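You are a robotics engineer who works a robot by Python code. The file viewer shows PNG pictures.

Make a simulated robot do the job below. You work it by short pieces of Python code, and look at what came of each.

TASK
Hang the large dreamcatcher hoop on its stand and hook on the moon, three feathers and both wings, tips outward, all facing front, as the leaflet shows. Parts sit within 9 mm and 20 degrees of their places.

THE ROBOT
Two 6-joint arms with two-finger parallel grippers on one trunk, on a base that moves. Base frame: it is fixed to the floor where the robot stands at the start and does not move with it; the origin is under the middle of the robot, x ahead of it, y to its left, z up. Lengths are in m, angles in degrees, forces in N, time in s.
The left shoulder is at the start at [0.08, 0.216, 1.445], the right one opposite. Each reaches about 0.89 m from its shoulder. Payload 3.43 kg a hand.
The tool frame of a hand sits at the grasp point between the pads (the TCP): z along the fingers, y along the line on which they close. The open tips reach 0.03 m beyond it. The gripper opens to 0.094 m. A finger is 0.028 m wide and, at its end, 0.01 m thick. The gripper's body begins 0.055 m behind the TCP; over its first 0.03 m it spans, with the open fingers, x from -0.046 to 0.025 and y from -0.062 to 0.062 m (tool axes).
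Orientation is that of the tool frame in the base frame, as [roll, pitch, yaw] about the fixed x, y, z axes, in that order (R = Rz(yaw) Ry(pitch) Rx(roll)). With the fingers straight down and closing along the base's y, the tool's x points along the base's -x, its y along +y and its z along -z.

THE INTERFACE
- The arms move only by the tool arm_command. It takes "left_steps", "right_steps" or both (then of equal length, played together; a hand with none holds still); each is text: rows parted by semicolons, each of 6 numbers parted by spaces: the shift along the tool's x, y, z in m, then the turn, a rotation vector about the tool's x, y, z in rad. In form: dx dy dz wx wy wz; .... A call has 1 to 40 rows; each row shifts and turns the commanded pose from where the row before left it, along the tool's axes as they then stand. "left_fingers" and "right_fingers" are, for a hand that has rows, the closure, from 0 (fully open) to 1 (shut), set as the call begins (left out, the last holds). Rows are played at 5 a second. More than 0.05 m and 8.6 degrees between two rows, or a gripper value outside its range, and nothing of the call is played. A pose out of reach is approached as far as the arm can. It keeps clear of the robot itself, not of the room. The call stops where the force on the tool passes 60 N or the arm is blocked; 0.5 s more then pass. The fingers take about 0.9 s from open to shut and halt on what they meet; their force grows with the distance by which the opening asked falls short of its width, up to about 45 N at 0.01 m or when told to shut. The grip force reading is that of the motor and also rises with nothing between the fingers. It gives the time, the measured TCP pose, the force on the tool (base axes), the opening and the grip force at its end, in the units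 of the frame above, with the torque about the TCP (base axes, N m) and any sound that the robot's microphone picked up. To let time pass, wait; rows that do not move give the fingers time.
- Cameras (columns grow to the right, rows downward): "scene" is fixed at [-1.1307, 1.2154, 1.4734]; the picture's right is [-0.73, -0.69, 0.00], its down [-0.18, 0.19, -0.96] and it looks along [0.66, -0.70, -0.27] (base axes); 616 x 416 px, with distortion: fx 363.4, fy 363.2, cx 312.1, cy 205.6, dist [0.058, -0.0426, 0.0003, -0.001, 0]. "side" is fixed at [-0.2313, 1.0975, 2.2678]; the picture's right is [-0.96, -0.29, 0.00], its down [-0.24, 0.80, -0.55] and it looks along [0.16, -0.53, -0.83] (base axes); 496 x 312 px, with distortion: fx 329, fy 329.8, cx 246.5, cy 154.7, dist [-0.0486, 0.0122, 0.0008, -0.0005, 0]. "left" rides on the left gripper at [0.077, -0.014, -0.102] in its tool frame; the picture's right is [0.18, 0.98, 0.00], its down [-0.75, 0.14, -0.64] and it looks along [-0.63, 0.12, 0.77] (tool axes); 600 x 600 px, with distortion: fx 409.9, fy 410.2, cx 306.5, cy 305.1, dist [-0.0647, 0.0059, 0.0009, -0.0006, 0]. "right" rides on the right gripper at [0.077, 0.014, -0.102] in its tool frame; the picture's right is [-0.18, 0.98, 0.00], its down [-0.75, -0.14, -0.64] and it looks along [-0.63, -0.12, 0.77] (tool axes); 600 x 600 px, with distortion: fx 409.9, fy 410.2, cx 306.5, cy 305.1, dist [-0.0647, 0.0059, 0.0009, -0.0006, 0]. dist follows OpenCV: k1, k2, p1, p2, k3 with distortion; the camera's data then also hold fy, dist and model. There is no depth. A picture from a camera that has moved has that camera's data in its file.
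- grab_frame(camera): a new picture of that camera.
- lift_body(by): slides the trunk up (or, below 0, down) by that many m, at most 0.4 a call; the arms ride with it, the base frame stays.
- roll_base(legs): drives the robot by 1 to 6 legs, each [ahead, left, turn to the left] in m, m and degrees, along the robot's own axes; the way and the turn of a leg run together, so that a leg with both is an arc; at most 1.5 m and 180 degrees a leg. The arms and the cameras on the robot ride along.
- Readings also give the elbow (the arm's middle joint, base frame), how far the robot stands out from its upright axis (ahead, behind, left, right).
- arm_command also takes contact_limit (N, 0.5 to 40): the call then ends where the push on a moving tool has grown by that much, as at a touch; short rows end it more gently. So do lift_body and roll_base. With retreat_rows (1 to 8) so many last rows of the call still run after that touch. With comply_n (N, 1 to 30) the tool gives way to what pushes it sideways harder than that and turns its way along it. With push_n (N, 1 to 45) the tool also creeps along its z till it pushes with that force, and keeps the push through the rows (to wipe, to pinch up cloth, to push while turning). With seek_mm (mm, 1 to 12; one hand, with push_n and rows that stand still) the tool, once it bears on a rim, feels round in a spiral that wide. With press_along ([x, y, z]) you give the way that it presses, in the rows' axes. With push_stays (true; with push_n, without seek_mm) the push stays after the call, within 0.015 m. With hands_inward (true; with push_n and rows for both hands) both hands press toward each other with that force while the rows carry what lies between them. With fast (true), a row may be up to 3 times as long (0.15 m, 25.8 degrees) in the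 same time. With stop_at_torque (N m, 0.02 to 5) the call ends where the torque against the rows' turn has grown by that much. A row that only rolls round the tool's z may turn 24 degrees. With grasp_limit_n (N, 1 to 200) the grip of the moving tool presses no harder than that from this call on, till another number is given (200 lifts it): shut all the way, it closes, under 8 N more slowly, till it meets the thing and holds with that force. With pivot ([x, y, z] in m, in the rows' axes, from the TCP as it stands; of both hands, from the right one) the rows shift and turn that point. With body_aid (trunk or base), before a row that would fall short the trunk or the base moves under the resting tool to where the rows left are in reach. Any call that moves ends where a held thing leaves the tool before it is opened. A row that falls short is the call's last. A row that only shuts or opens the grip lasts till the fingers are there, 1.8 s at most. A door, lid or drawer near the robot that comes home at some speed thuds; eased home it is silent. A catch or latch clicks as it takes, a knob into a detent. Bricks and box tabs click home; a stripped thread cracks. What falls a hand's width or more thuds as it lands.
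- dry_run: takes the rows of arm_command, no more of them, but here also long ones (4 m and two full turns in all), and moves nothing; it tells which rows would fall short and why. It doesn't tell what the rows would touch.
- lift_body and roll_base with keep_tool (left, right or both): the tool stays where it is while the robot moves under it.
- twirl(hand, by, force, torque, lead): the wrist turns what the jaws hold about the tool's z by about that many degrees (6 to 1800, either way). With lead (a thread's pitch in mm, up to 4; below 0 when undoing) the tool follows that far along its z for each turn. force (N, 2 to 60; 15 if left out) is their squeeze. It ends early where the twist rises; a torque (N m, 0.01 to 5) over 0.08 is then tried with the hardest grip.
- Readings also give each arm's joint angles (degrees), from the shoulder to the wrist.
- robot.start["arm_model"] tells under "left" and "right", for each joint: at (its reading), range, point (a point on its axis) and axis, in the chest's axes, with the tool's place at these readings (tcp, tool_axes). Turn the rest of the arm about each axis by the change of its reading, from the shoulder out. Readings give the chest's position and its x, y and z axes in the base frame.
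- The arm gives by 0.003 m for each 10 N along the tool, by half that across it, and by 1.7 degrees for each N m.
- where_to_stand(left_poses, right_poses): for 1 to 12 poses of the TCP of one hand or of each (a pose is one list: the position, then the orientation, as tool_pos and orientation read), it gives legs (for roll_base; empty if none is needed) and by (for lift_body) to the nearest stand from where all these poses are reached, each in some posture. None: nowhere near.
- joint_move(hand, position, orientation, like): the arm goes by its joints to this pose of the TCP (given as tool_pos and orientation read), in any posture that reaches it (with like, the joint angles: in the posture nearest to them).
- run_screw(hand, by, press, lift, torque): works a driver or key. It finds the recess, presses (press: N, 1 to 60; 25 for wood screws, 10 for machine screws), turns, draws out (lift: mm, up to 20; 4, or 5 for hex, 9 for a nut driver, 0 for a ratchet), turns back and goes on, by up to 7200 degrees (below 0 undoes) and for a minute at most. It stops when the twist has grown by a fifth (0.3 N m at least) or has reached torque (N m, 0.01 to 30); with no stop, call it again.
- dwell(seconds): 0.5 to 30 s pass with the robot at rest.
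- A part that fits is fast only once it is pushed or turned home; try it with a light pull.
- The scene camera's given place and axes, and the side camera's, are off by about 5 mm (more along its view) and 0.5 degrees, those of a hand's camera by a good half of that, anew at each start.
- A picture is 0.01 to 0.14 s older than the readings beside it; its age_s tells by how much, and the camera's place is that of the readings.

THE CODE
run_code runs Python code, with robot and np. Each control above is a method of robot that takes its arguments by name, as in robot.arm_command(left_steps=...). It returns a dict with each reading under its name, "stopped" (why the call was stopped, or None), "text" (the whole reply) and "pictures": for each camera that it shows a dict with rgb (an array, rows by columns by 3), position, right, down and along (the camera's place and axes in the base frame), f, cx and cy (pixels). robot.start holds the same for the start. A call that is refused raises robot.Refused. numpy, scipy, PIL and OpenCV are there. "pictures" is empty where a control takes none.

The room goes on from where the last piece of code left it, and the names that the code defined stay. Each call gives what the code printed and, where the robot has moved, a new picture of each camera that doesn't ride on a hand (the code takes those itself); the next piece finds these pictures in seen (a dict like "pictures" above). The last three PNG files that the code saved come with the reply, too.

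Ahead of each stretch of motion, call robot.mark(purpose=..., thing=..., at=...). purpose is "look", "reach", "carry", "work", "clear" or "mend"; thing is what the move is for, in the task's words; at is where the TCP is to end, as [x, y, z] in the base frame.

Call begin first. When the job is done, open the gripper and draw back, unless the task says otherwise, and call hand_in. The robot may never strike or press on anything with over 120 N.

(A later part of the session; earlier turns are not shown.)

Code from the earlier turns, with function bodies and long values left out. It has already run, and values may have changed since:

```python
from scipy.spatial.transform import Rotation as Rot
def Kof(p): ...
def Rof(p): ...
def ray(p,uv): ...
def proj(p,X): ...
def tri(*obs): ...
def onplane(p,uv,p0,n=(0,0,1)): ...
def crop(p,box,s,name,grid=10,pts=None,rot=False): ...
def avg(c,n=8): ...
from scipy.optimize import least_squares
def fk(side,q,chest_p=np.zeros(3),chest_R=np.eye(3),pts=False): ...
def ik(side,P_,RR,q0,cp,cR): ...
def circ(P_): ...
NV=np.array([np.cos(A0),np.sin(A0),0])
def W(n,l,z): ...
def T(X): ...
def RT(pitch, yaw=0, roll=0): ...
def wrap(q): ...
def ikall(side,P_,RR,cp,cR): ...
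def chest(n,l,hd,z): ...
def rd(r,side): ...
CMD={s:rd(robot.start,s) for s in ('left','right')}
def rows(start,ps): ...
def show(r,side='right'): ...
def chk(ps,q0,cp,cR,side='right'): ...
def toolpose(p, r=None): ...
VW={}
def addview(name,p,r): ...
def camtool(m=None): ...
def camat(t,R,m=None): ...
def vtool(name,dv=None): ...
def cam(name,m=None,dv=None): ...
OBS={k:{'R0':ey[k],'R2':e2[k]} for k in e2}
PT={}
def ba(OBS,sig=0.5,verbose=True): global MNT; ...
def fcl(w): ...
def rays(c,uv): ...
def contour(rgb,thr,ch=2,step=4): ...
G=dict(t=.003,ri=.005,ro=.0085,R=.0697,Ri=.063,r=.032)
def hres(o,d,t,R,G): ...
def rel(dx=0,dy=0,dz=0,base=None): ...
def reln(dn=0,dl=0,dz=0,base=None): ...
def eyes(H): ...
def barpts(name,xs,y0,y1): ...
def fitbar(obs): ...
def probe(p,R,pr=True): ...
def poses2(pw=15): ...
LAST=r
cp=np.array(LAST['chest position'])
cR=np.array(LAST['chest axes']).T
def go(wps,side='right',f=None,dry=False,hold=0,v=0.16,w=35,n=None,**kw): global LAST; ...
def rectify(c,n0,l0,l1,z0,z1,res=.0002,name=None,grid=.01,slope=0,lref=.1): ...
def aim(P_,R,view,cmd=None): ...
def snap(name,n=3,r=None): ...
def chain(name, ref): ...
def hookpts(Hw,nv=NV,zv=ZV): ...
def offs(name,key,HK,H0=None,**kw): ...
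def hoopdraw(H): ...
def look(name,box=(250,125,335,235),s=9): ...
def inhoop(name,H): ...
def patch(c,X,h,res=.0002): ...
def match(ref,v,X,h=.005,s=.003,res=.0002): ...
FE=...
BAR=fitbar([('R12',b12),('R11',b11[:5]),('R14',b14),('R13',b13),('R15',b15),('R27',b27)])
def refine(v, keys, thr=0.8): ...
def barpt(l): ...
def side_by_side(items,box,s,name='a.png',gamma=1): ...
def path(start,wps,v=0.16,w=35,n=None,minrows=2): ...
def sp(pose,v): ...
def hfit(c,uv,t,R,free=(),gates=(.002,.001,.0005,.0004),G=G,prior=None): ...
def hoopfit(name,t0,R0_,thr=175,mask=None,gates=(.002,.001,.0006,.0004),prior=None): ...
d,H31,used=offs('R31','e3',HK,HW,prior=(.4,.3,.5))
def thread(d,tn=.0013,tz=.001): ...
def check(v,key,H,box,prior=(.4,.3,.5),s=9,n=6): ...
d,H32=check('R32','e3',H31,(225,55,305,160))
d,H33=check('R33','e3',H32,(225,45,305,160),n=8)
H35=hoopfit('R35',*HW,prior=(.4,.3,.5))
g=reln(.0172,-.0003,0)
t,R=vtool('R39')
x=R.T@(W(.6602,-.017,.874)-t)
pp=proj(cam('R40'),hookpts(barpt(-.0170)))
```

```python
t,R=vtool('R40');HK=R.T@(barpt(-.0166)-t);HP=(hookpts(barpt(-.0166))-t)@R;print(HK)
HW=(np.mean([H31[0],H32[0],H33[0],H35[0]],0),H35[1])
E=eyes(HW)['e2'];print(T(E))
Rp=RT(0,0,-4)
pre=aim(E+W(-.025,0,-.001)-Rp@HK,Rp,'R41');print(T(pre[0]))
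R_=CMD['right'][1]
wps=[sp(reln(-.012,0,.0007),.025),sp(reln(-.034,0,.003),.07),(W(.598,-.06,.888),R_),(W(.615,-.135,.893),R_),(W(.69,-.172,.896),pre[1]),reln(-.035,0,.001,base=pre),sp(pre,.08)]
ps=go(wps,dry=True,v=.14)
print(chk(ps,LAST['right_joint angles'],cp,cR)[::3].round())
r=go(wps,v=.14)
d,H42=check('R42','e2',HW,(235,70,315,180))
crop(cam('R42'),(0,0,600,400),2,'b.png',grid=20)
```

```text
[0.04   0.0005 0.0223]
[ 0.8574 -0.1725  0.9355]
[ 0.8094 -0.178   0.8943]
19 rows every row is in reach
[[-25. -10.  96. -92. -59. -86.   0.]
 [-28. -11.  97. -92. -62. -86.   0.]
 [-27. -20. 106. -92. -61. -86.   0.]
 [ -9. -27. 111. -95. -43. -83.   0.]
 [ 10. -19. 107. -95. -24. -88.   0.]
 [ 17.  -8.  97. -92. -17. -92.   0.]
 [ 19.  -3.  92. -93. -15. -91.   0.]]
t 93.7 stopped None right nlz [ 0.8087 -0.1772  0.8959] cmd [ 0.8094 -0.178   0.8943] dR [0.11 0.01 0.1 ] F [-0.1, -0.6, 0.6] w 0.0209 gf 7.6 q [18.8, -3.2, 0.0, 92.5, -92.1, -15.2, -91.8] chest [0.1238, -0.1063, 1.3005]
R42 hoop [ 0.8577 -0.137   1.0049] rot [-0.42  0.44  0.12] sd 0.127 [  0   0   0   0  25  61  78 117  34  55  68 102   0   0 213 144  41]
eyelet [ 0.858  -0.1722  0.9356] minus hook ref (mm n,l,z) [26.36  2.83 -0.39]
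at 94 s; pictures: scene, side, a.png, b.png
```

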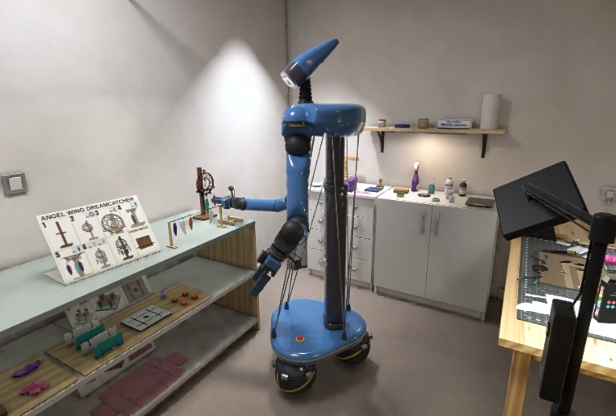

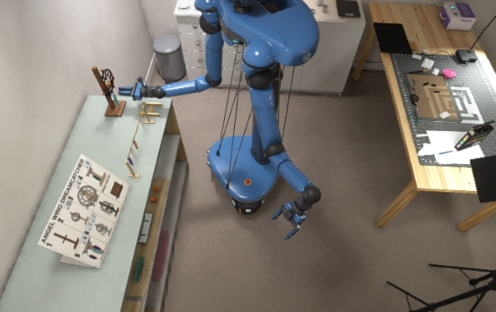

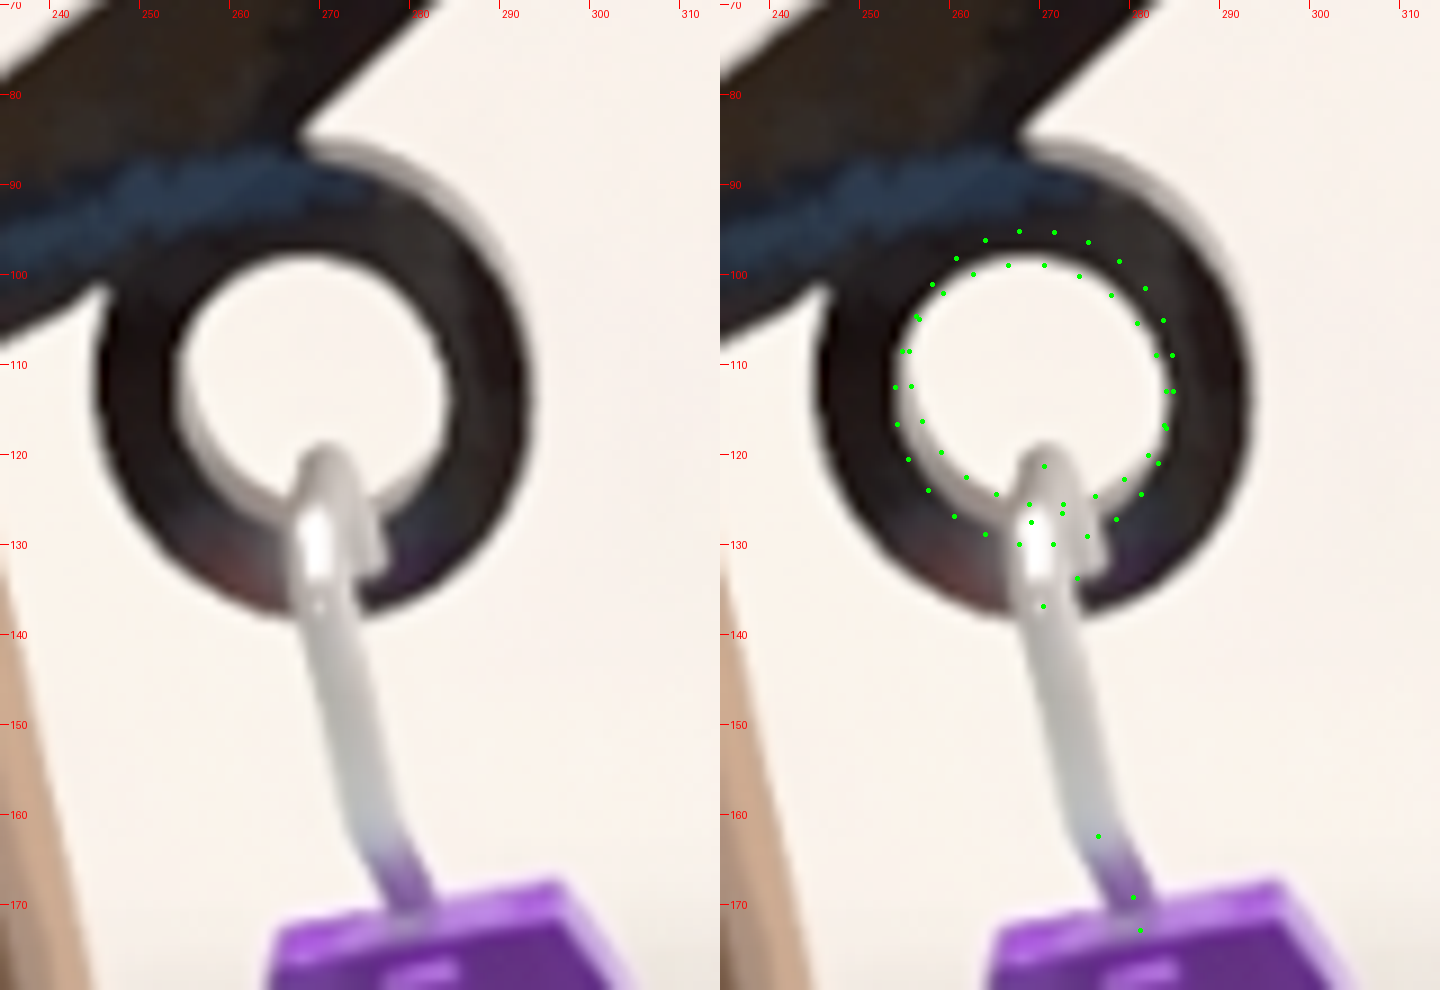

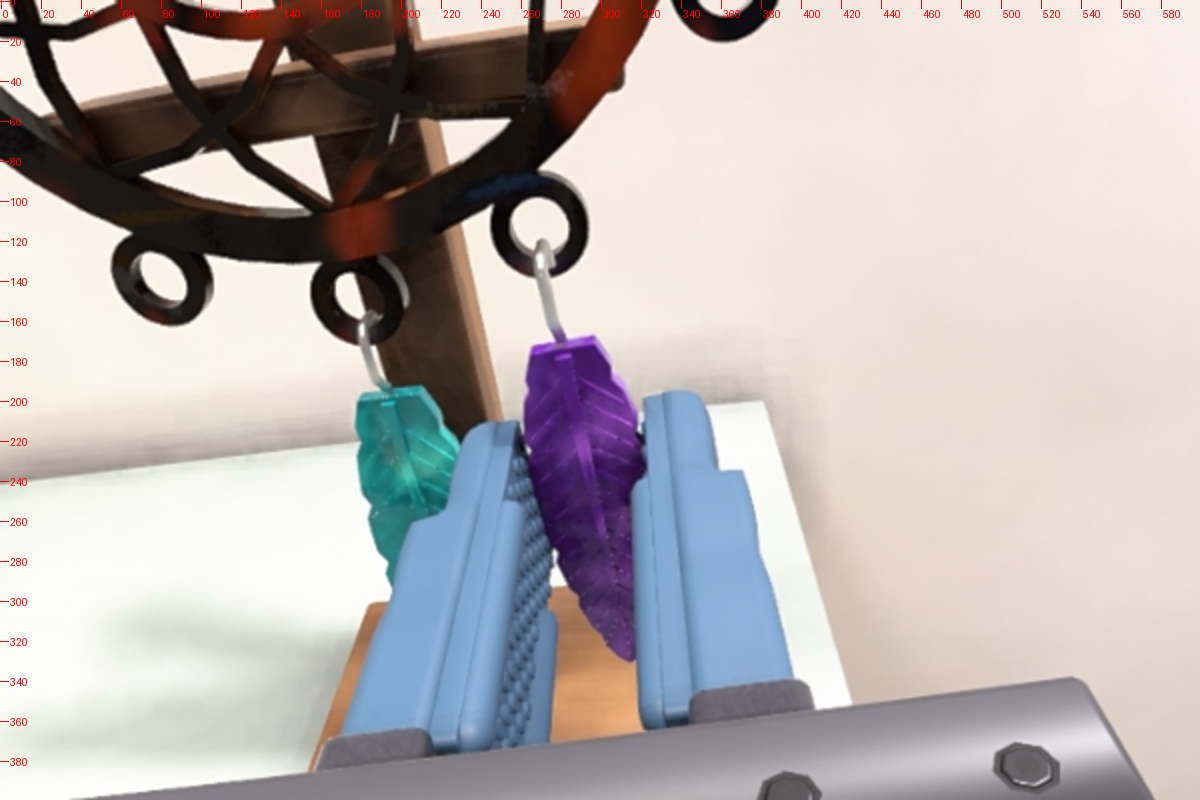

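```python
d[1]-=.0003
robot.mark(purpose='carry',thing='purple feather',at=reln(d[0]-.0013,d[1],d[2]-.0065)[0].tolist())
r=go([reln(.009,d[1],d[2]-.0012),reln(d[0]-.0013,d[1],d[2]-.0012)],v=.03,contact_limit=3)
d,H43=check('R43','e2',H42,(235,80,315,180))
```

```text
t 95.4 stopped None right nlz [ 0.8334 -0.1741  0.8926] cmd [ 0.8345 -0.1755  0.8927] dR [ 0.21  0.01 -0.1 ] F [0.2, -0.8, -0.8] w 0.0209 gf 7.6 q [19.4, 0.9, 0.0, 87.7, -95.1, -14.6, -88.7] chest [0.1237, -0.1063, 1.3005]
R43 hoop [ 0.8574 -0.1366  1.004 ] rot [-0.3   0.44  0.07] sd 0.125 [  0   0   0   0  18  65  83 135  43  66  76 117   0   0 199 140   5]
eyelet [ 0.8577 -0.1718  0.9346] minus hook ref (mm n,l,z) [ 1.62 -0.14  1.58]
at 95 s; pictures: scene, side, a.png
```

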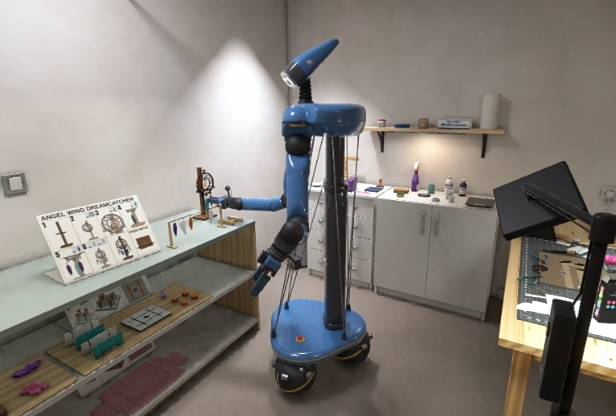

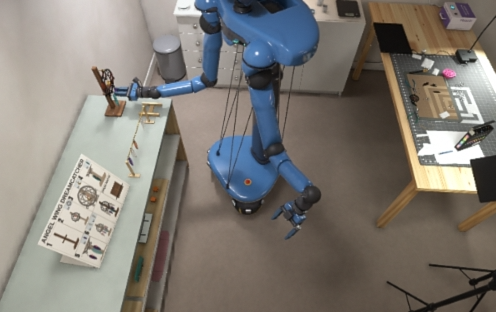

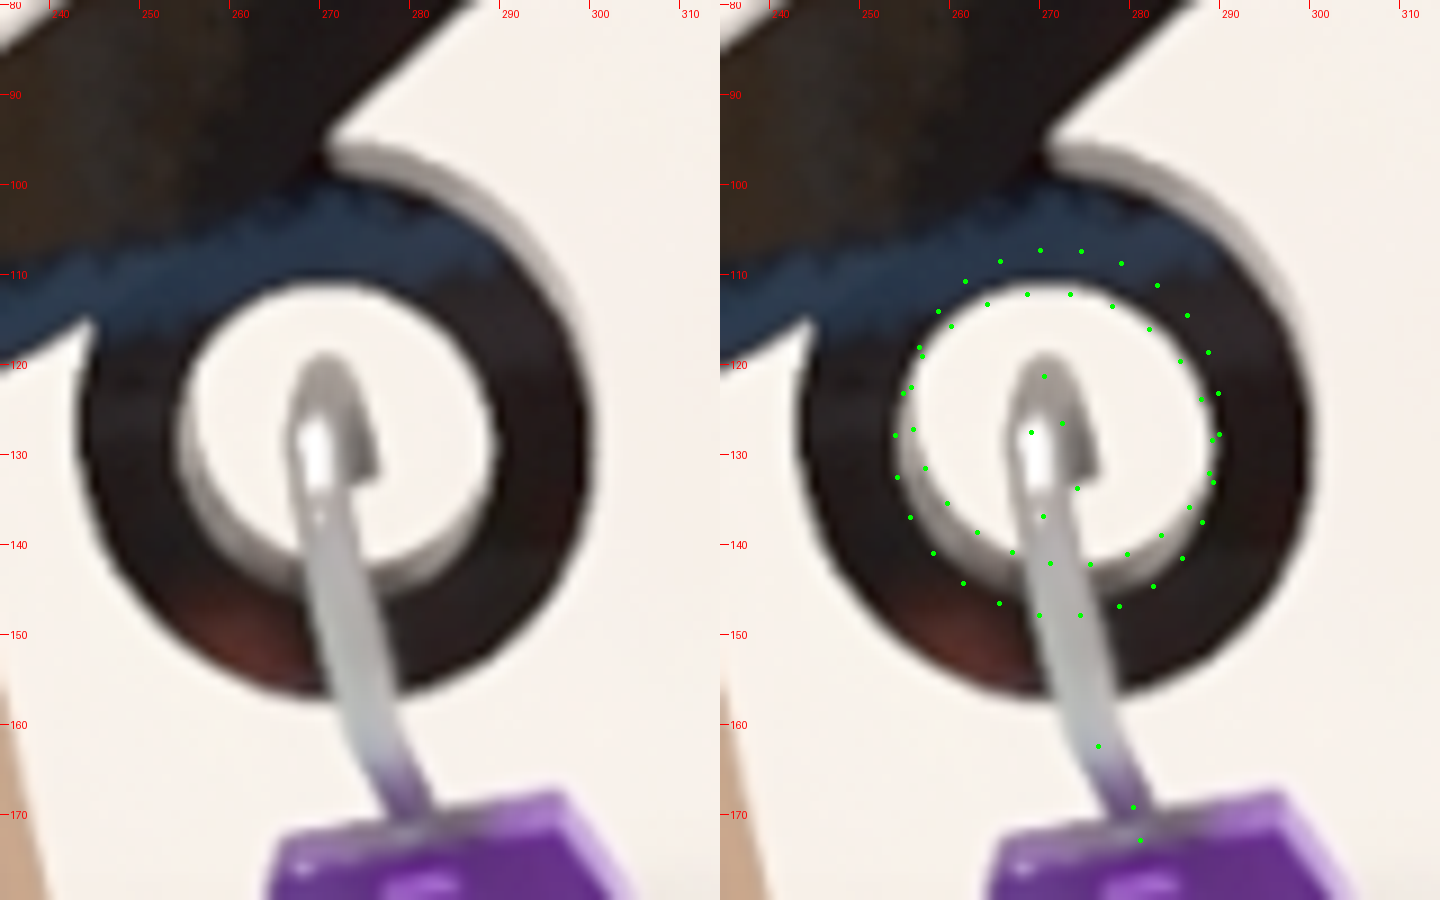

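```python
r=go([reln(.0003,0,-.005)],v=.012,contact_limit=2.0)
d,H44=check('R44','e2',H43,(235,70,315,180),n=8)
```

```text
t 96.7 stopped None right nlz [ 0.8341 -0.1742  0.8891] cmd [ 0.8348 -0.1755  0.8877] dR [ 0.11 -0.03 -0.1 ] F [-0.3, 0.4, 0.1] w 0.0209 gf 7.8 q [19.3, 1.0, 0.0, 86.8, -97.9, -14.8, -85.8] chest [0.1237, -0.1063, 1.3005]
R44 hoop [ 0.8578 -0.1369  1.0048] rot [-0.56  0.44 -0.  ] sd 0.127 [  0   0   0   0   0   0  89 139  44  68  77 120   0   0 180 139   0]
eyelet [ 0.858  -0.1722  0.9355] minus hook ref (mm n,l,z) [ 1.19 -0.51  6.2 ]
at 97 s; pictures: scene, side, a.png
```

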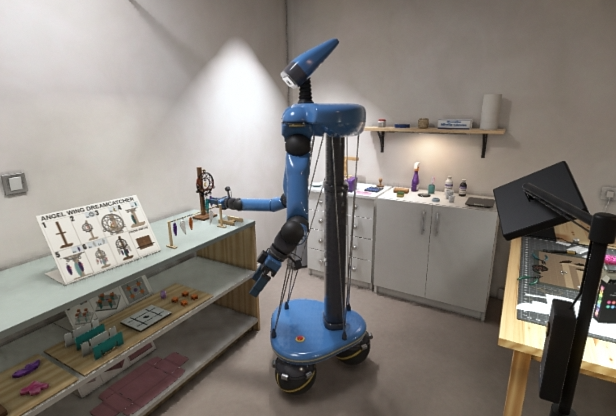

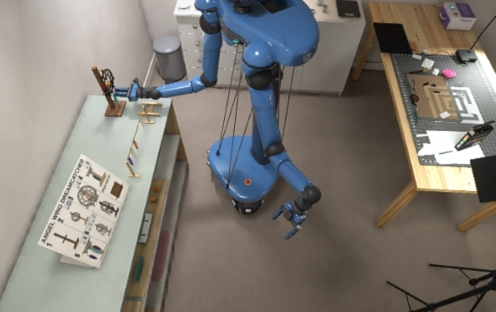

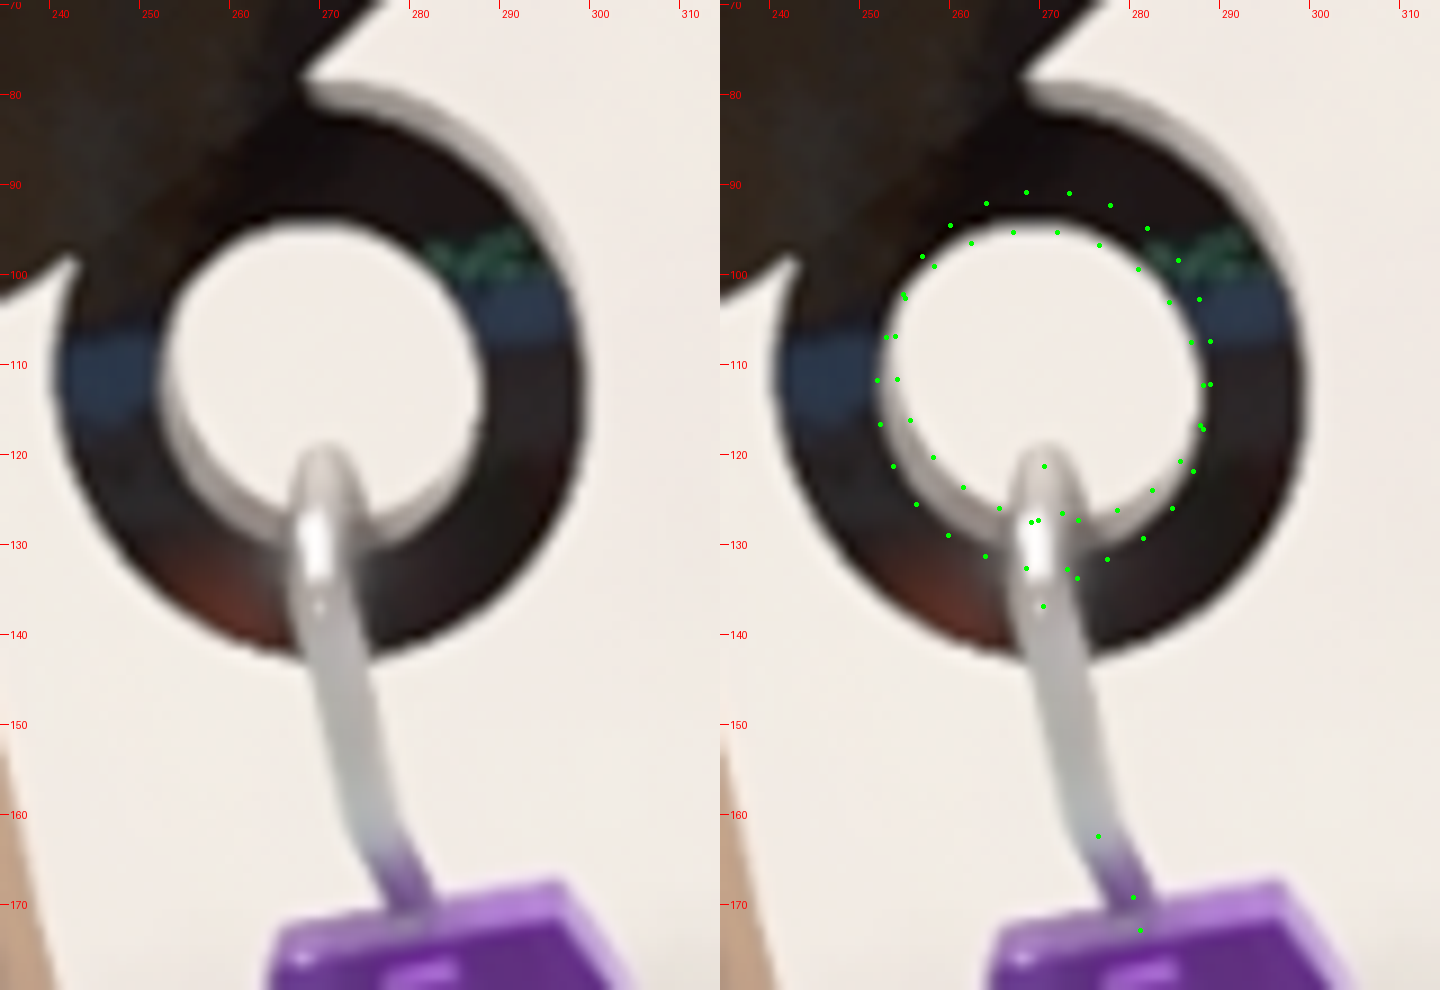

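```python
robot.mark(purpose='clear',thing='purple feather',at=reln(-.06)[0].tolist())
r=go([reln(0,0,-.0003)],f=fcl(.0255),n=1)
snap('R45',3)
r=go([sp(reln(-.016),.035),reln(-.06,0,.004)],v=.09)
snap('R46',4)
side_by_side([('R45',None),('R46',None)],(100,0,420,380),2.8)
H46=hoopfit('R46',*HW,prior=(.4,.3,.8))
R20_=RT(20)
gL=W(.662,.276,.874)-R20_@np.array([0,0,.022])
wps=[(W(.67,-.165,.9),RT(3,0,-2)),(W(.60,-.11,.902),RT(6)),(W(.592,.06,.898),RT(13)),(W(.597,.22,.89),RT(19)),(gL+W(-.032,-.001,.0),R20_)]
ps=go(wps,dry=True,v=.17)
print(chk(ps,LAST['right_joint angles'],cp,cR)[::3].round())
```

```text
t 97.4 stopped None right nlz [ 0.8342 -0.174   0.8888] cmd [ 0.8348 -0.1755  0.8874] dR [ 0.21 -0.04 -0.1 ] F [-0.5, 0.6, 0.5] w 0.0257 gf 0.1 q [19.3, 1.0, 0.0, 86.7, -98.0, -14.8, -85.6] chest [0.1237, -0.1063, 1.3005]
t 99.5 stopped None right nlz [ 0.7733 -0.1753  0.8934] cmd [ 0.7748 -0.1755  0.8914] dR [ 0.21 -0.06  0.  ] F [-0.1, 0.0, -0.5] w 0.0257 gf 0.0 q [16.5, -8.2, 0.0, 97.1, -93.0, -17.4, -90.8] chest [0.1238, -0.1063, 1.3005]
R46 hoop [ 0.8568 -0.1354  1.005 ] rot [-0.68  0.2  -1.8 ] sd 0.166 [  0   0   0   0   0   0  12  23   8  20  12  15  10   1 175 132   0]
20 rows every row is in reach
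[[  16.  -10.   98.  -93.  -18.  -91.    0.]
 [   6.  -22.  111.  -86.  -28.  -95.    0.]
 [ -20.  -26.  116.  -82.  -55.  -95.    0.]
 [ -32.  -13.  109.  -77.  -68. -101.    0.]
 [ -38.    2.   96.  -73.  -75. -102.    0.]
 [ -41.   17.   77.  -71.  -78.  -99.    0.]
 [ -42.   35.   48.  -71.  -75.  -88.    0.]]
at 99 s; pictures: scene, side, a.png
```

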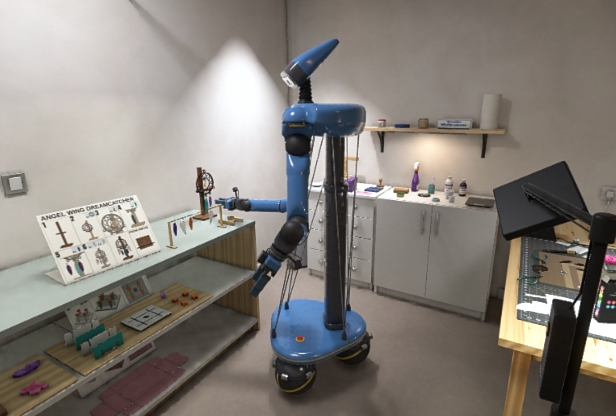

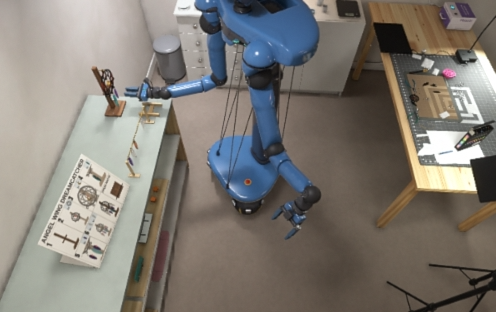

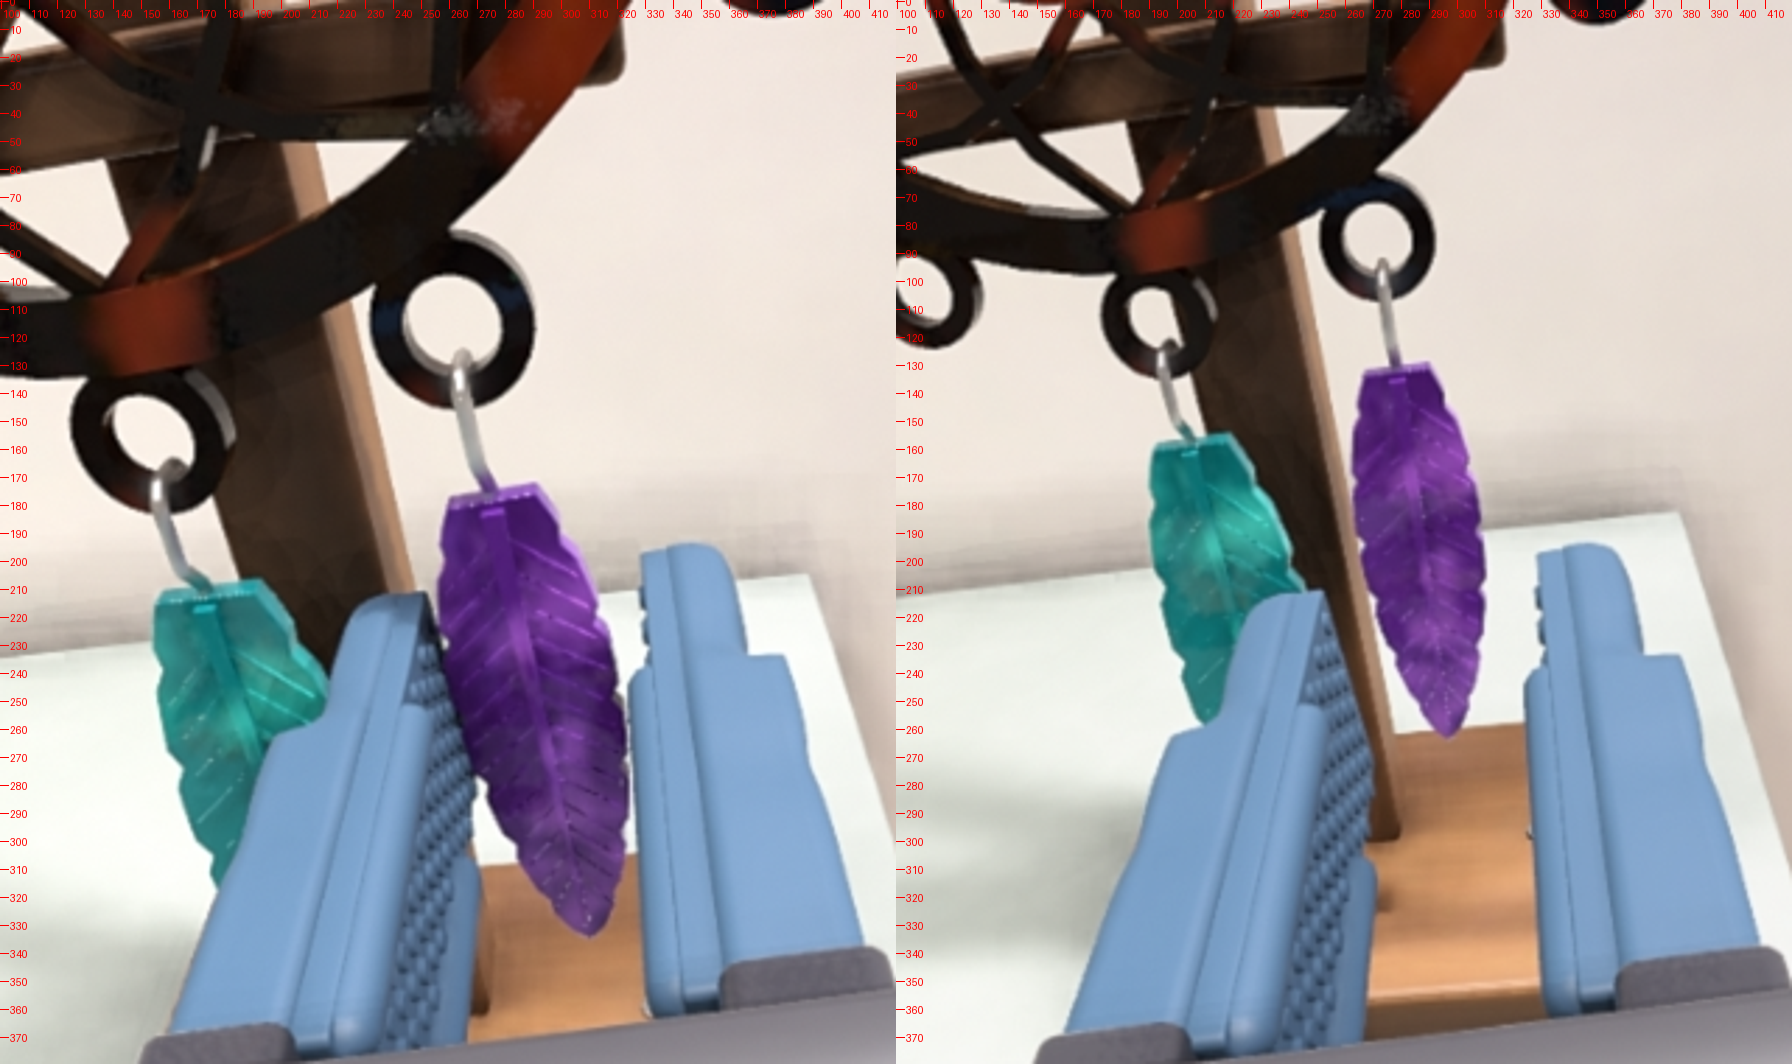

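```python
PEG=W(.858,-.137,1.0855)
def rolled(H,a):
    Rr=Rot.from_rotvec(NV*np.radians(a)).as_matrix();return (PEG+Rr@(H[0]-PEG),Rr@H[1])
def search(name,H,rng_=np.arange(-9,9.1,.5)):
    c=cam(name);uv=contour(c['rgb'],175,2,step=8);uv=uv[uv[:,1]<385-uv[:,0]*.1];o=np.array(c['position']);d=rays(c,uv);best=[]
    for a in rng_:
        Hh=rolled(H,a);r_=np.abs(hres(o,d,*Hh,G));m=r_[:14].min(0);best.append((np.exp(-(m/.0008)**2).sum()+np.exp(-(r_[14:].min(0)/.0008)**2).sum(),a))
    a=max(best)[1];print('roll search',a);return rolled(H,a)
H0=HW
H46=hoopfit('R46',*search('R46',H0),prior=(.4,.3,.8));HW=H46[:2]
print({k:T(v) for k,v in eyes(HW).items()})
robot.mark(purpose='reach',thing='second purple feather',at=gL.tolist())
r=go(wps,v=.17)
snap('R47',6)
crop(cam('R47'),(0,0,600,400),2.5,'a.png',grid=20)
```

```text
roll search 1.5
R46 hoop [ 0.8577 -0.1352  1.0049] rot [-0.66  0.1   1.67] sd 0.133 [  0   0   0   0   0  34  66 100  35  52  61  89  34  33 177 132   0]
{'top': array([ 0.8576, -0.1375,  1.0826]), 'moon': array([ 0.8577, -0.1359,  1.0292]), 'e1': array([ 0.857 , -0.2028,  0.9664]), 'e2': array([ 0.8574, -0.1685,  0.9346]), 'e3': array([ 0.8579, -0.133 ,  0.9271]), 'e4': array([ 0.8583, -0.0979,  0.9366]), 'e5': array([ 0.8586, -0.0655,  0.9704])}
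t 103.8 stopped None right nlz [0.6093 0.2762 0.8828] cmd [0.6093 0.275  0.8815] dR [-0.18  0.4   0.1 ] F [0.2, 0.6, -0.2] w 0.0257 gf 0.0 q [-41.9, 38.1, 0.0, 42.7, -72.1, -74.1, -85.6] chest [0.1236, -0.1062, 1.3005]
at 104 s; pictures: scene, side, a.png
```

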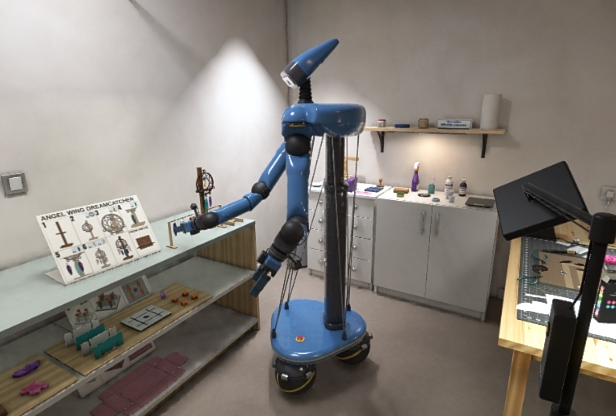

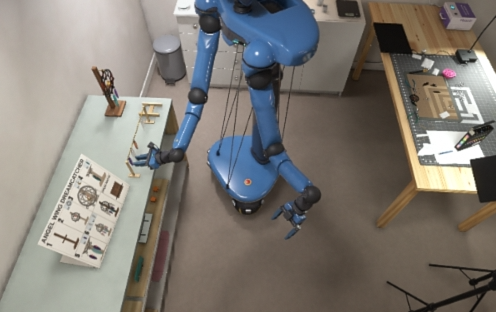

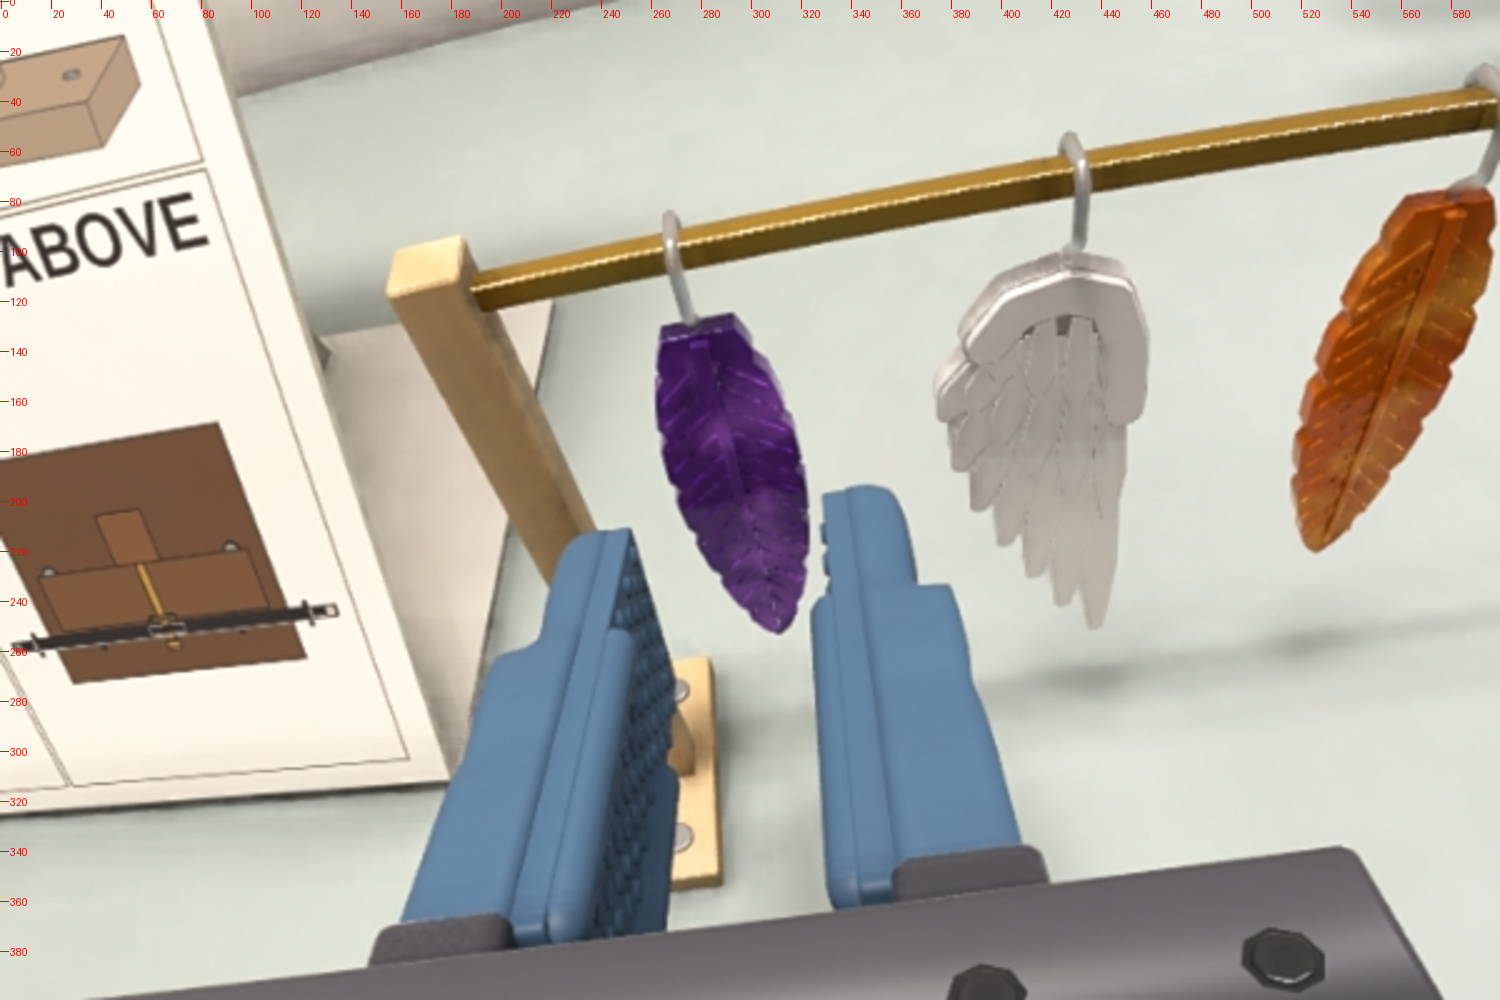

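```python
refine('R47',['wL notch','or vein'])
c=cam('R47');print(proj(c,[PT['pL tip'],PT['screw']]))
rectify(c,BAR[0],.33,.16,.80,.93,.00013,'a.png',slope=BAR[2],grid=.005)
print([T(onplane(c,u,.9185)) for u in [(154,117),(187,108.5),(184,94),(157,99)]])
print('wL',tri((cam('R14'),(79,220.5)),(c,(429,102))),T(tri((cam('R14'),(79,220.5)),(c,(429,102)))[0]))
```

```text
R47 refined [0.6095 0.2755 0.8831] dv [-0.12 -0.84  0.37] {'wL notch': [0.2, 0.2]} 17 bar pts
[[308.1522 250.505 ]
 [269.0259 275.1407]]
[array([0.6581, 0.312 , 0.9185]), array([0.6586, 0.3009, 0.9185]), array([0.6673, 0.3028, 0.9185]), array([0.668 , 0.3124, 0.9185])]
wL (array([0.5877, 0.3774, 0.9015]), [0.0004, 0.0004]) [0.6615 0.224  0.9015]
at 104 s; pictures: a.png
```

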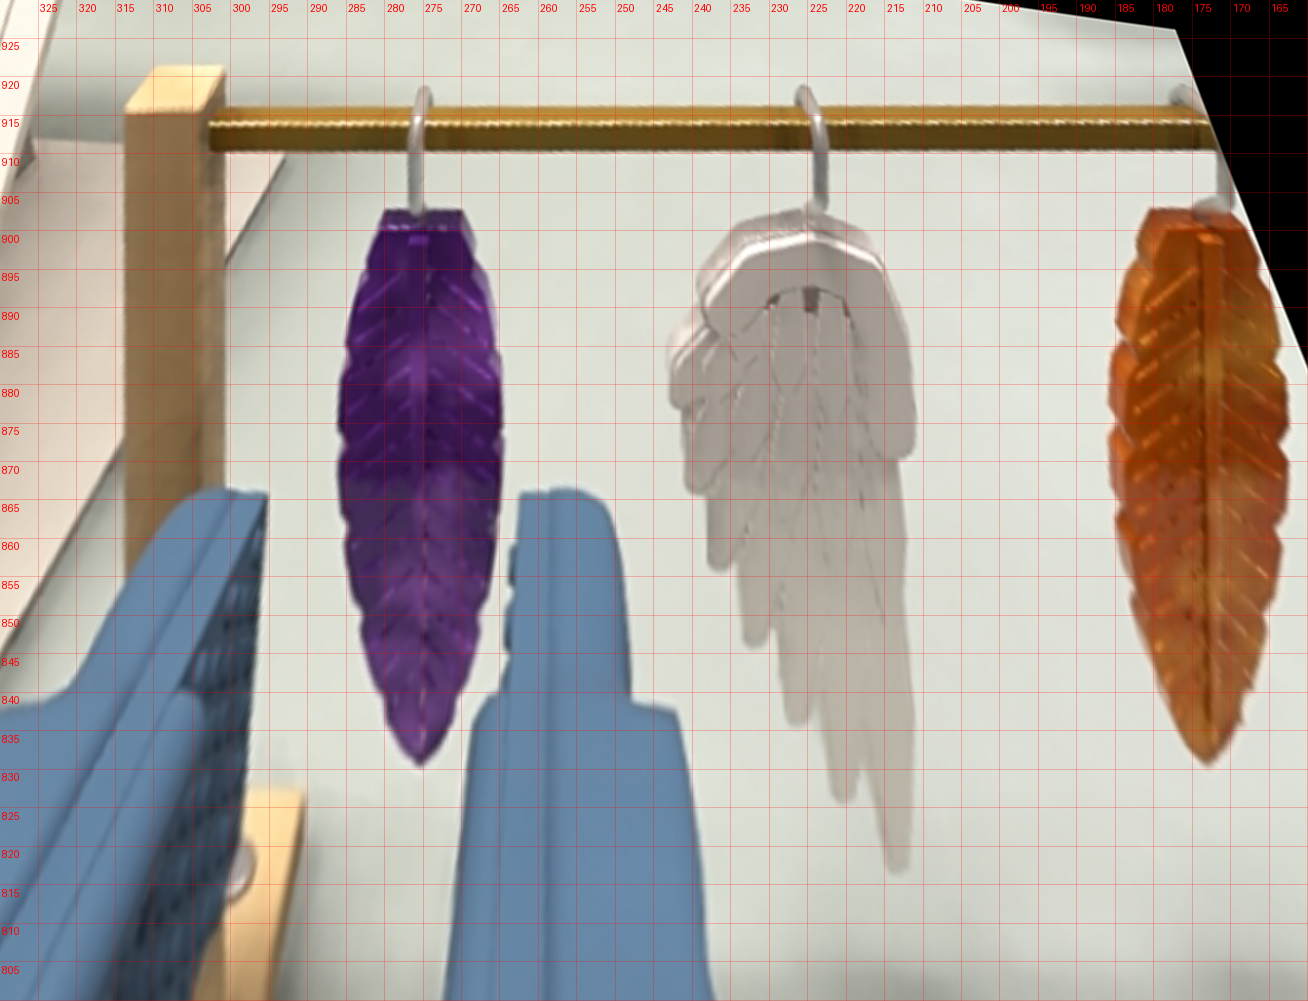

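```python
GP=W(.662,.2752,.874)
g=aim(GP-R20_@np.array([0,0,.022]),R20_,'R47')
robot.mark(purpose='reach',thing='second purple feather',at=g[0].tolist())
r=go([reln(-.02,base=g),g],v=.03,contact_limit=3)
snap('R48',4);refine('R48',['wL notch'])
t,R=vtool('R48');x=R.T@(GP-t);print('axis in tool',x)
side_by_side([('R47',None),('R48',None)],(180,60,420,360),3.5)
```

```text
t 105.8 stopped None right nlz [0.6404 0.2761 0.8805] cmd [0.6412 0.2747 0.8799] dR [-0.34  0.29  0.03] F [0.3, 0.1, -0.3] w 0.0257 gf 0.1 q [-38.7, 40.9, 0.0, 37.6, -72.5, -70.4, -84.8] chest [0.1236, -0.1061, 1.3005]
R48 refined [0.6415 0.2752 0.8814] dv [-0.05 -0.59  0.13] {'wL notch': [0.1, -0.0]} 0 bar pts
axis in tool [ 0.0001 -0.      0.0218]
at 106 s; pictures: scene, side, a.png
```

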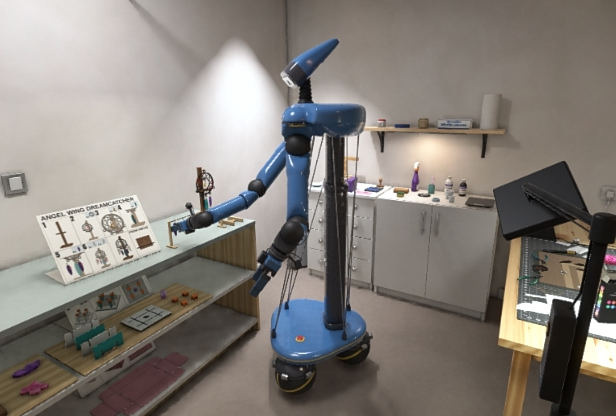

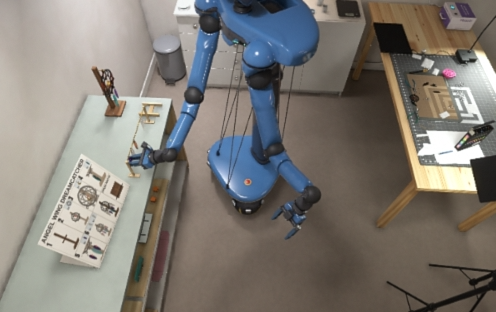

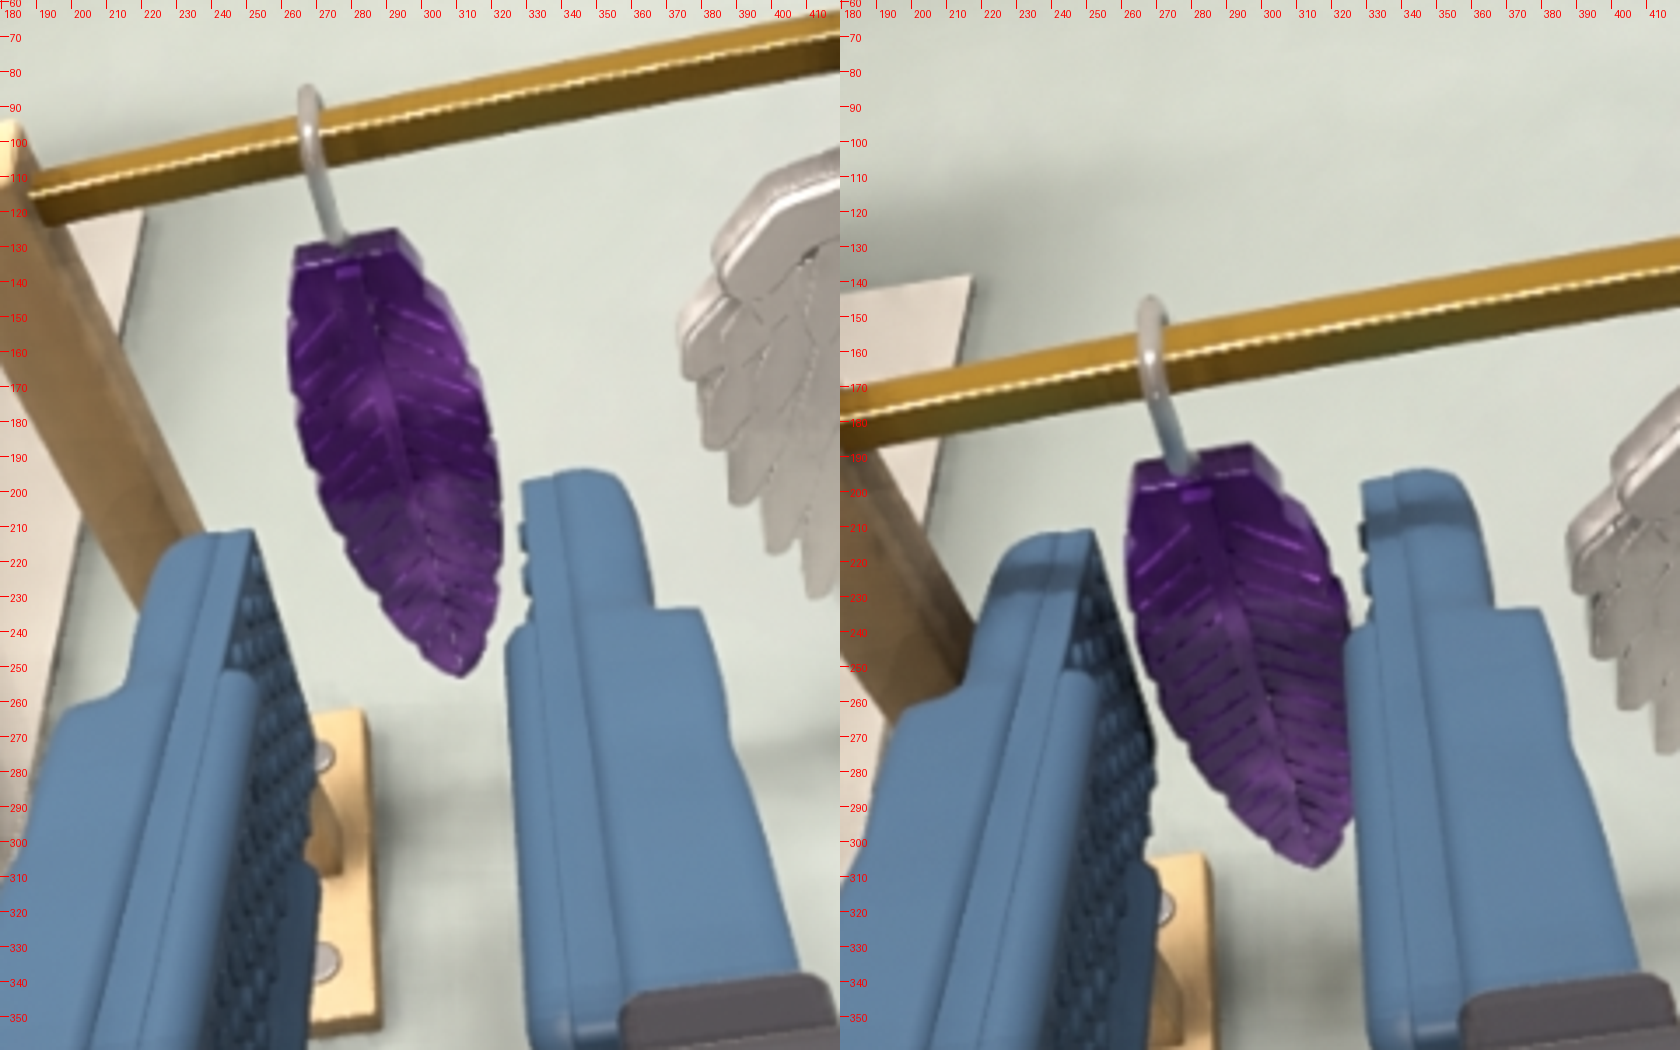

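```python
def refine(v,keys,thr=.8,extra={}):
    ob=dict(extra)
    for k in keys:
        ref='R14' if k=='wL notch' else 'R27';h=FE[k][3]
        X=onplane(cam(ref),OBS[k][ref],PT[k],NV);u,s_=match(ref,v,X,h)
        if s_>thr: ob[k]=u
    c=cam(v);ls=np.arange(-.03,.295,.004);bp=proj(c,[barpt(l) for l in ls])
    im=c['rgb'].astype(float);B=[]
    for l,(x,y) in zip(ls,bp):
        if not(15<x<585 and 20<y<330) or abs(l-T(vtool(v)[0])[1])>.09 or min(abs(l-h_) for h_ in (-.016,.03,.173,.224,.276))<.008: continue
        x=int(round(x));ys=np.arange(int(y)-16,int(y)+17);b=im[ys,x-1:x+2,2].mean(1);rr=im[ys,x-1:x+2,0].mean(1)
        if min(b[:3].min(),b[-3:].min())<135 or (rr[:3]-b[:3]).min()<-25 or (rr[-3:]-b[-3:]).min()<-25: continue
        bg=np.linspace(b[:3].mean(),b[-3:].mean(),len(b));w=np.clip((bg-b)/(bg-100),0,1);w[w<.15]=0
        i=np.where(w>.9)[0]
        if len(i)<5: continue
        w[i[0]:i[-1]]=1
        if 9<w.sum()<25: B.append((x,(w*ys).sum()/w.sum()))
    B=np.array(B);p=W(BAR[0],.1,BAR[1]);d=W(BAR[2],1,0);d/=np.linalg.norm(d)
    def f(dv):
        c=cam(v,None,dv);o=[dv/np.r_[[.0005]*3,[np.radians(.07)]*3]]
        for k,u in ob.items(): o.append((proj(c,PT[k])[0]-u)/.5)
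        if len(B):
            nn=np.cross(rays(c,B),d);nn/=np.linalg.norm(nn,axis=1)[:,None];o.append(nn@(p-c['position'])/.0003)
        return np.concatenate(o)
    s=least_squares(f,np.zeros(6),x_scale=1e-3,loss='soft_l1');VW[v]['dv']=s.x
    print(v,'refined',T(vtool(v)[0]),'dv',(T(s.x[:3])*1e3).round(2),{k:np.round(proj(cam(v),PT[k])[0]-u,1).tolist() for k,u in ob.items()},len(B),'bar pts')
refine('R48',['wL notch'])
r=go([CMD['right']],f=1.0,n=1,grasp_limit_n=10)
snap('R49',6);refine('R49',['wL notch'])
robot.mark(purpose='carry',thing='second purple feather',at=W(.836,-.095,.897).tolist())
r=go([reln(0,0,.006)],v=.02)
snap('R50',6);refine('R50',['wL notch'])
pp=proj(cam('R49'),hookpts(barpt(.2752)))
side_by_side([('R48',None),('R49',pp),('R50',None)],(245,130,305,215),10)
```

```text
R48 refined [0.6415 0.2753 0.8815] dv [-0.06 -0.56  0.26] {'wL notch': [0.1, 0.1]} 18 bar pts
t 106.7 stopped None right nlz [0.641  0.2764 0.8816] cmd [0.6412 0.2747 0.8799] dR [ 0.22  0.19 -0.18] F [-0.1, -0.2, -0.1] w 0.0207 gf 12.0 q [-38.8, 40.2, 0.0, 38.9, -72.3, -70.1, -85.6] chest [0.1237, -0.1062, 1.3005]
R49 refined [0.6409 0.2752 0.8814] dv [-0.56 -1.23 -0.09] {'wL notch': [0.2, 0.2]} 17 bar pts
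t 107.7 stopped None right nlz [0.6416 0.2772 0.8872] cmd [0.6412 0.2747 0.8859] dR [ 0.22  0.19 -0.18] F [-0.2, -0.1, -0.7] w 0.0207 gf 11.8 q [-38.7, 39.8, 0.0, 40.9, -71.8, -70.5, -87.2] chest [0.1237, -0.1061, 1.3005]
R50 refined [0.6411 0.2755 0.8873] dv [-0.36 -1.72  0.16] {'wL notch': [0.2, 0.1]} 17 bar pts
at 108 s; pictures: scene, side, a.png
```

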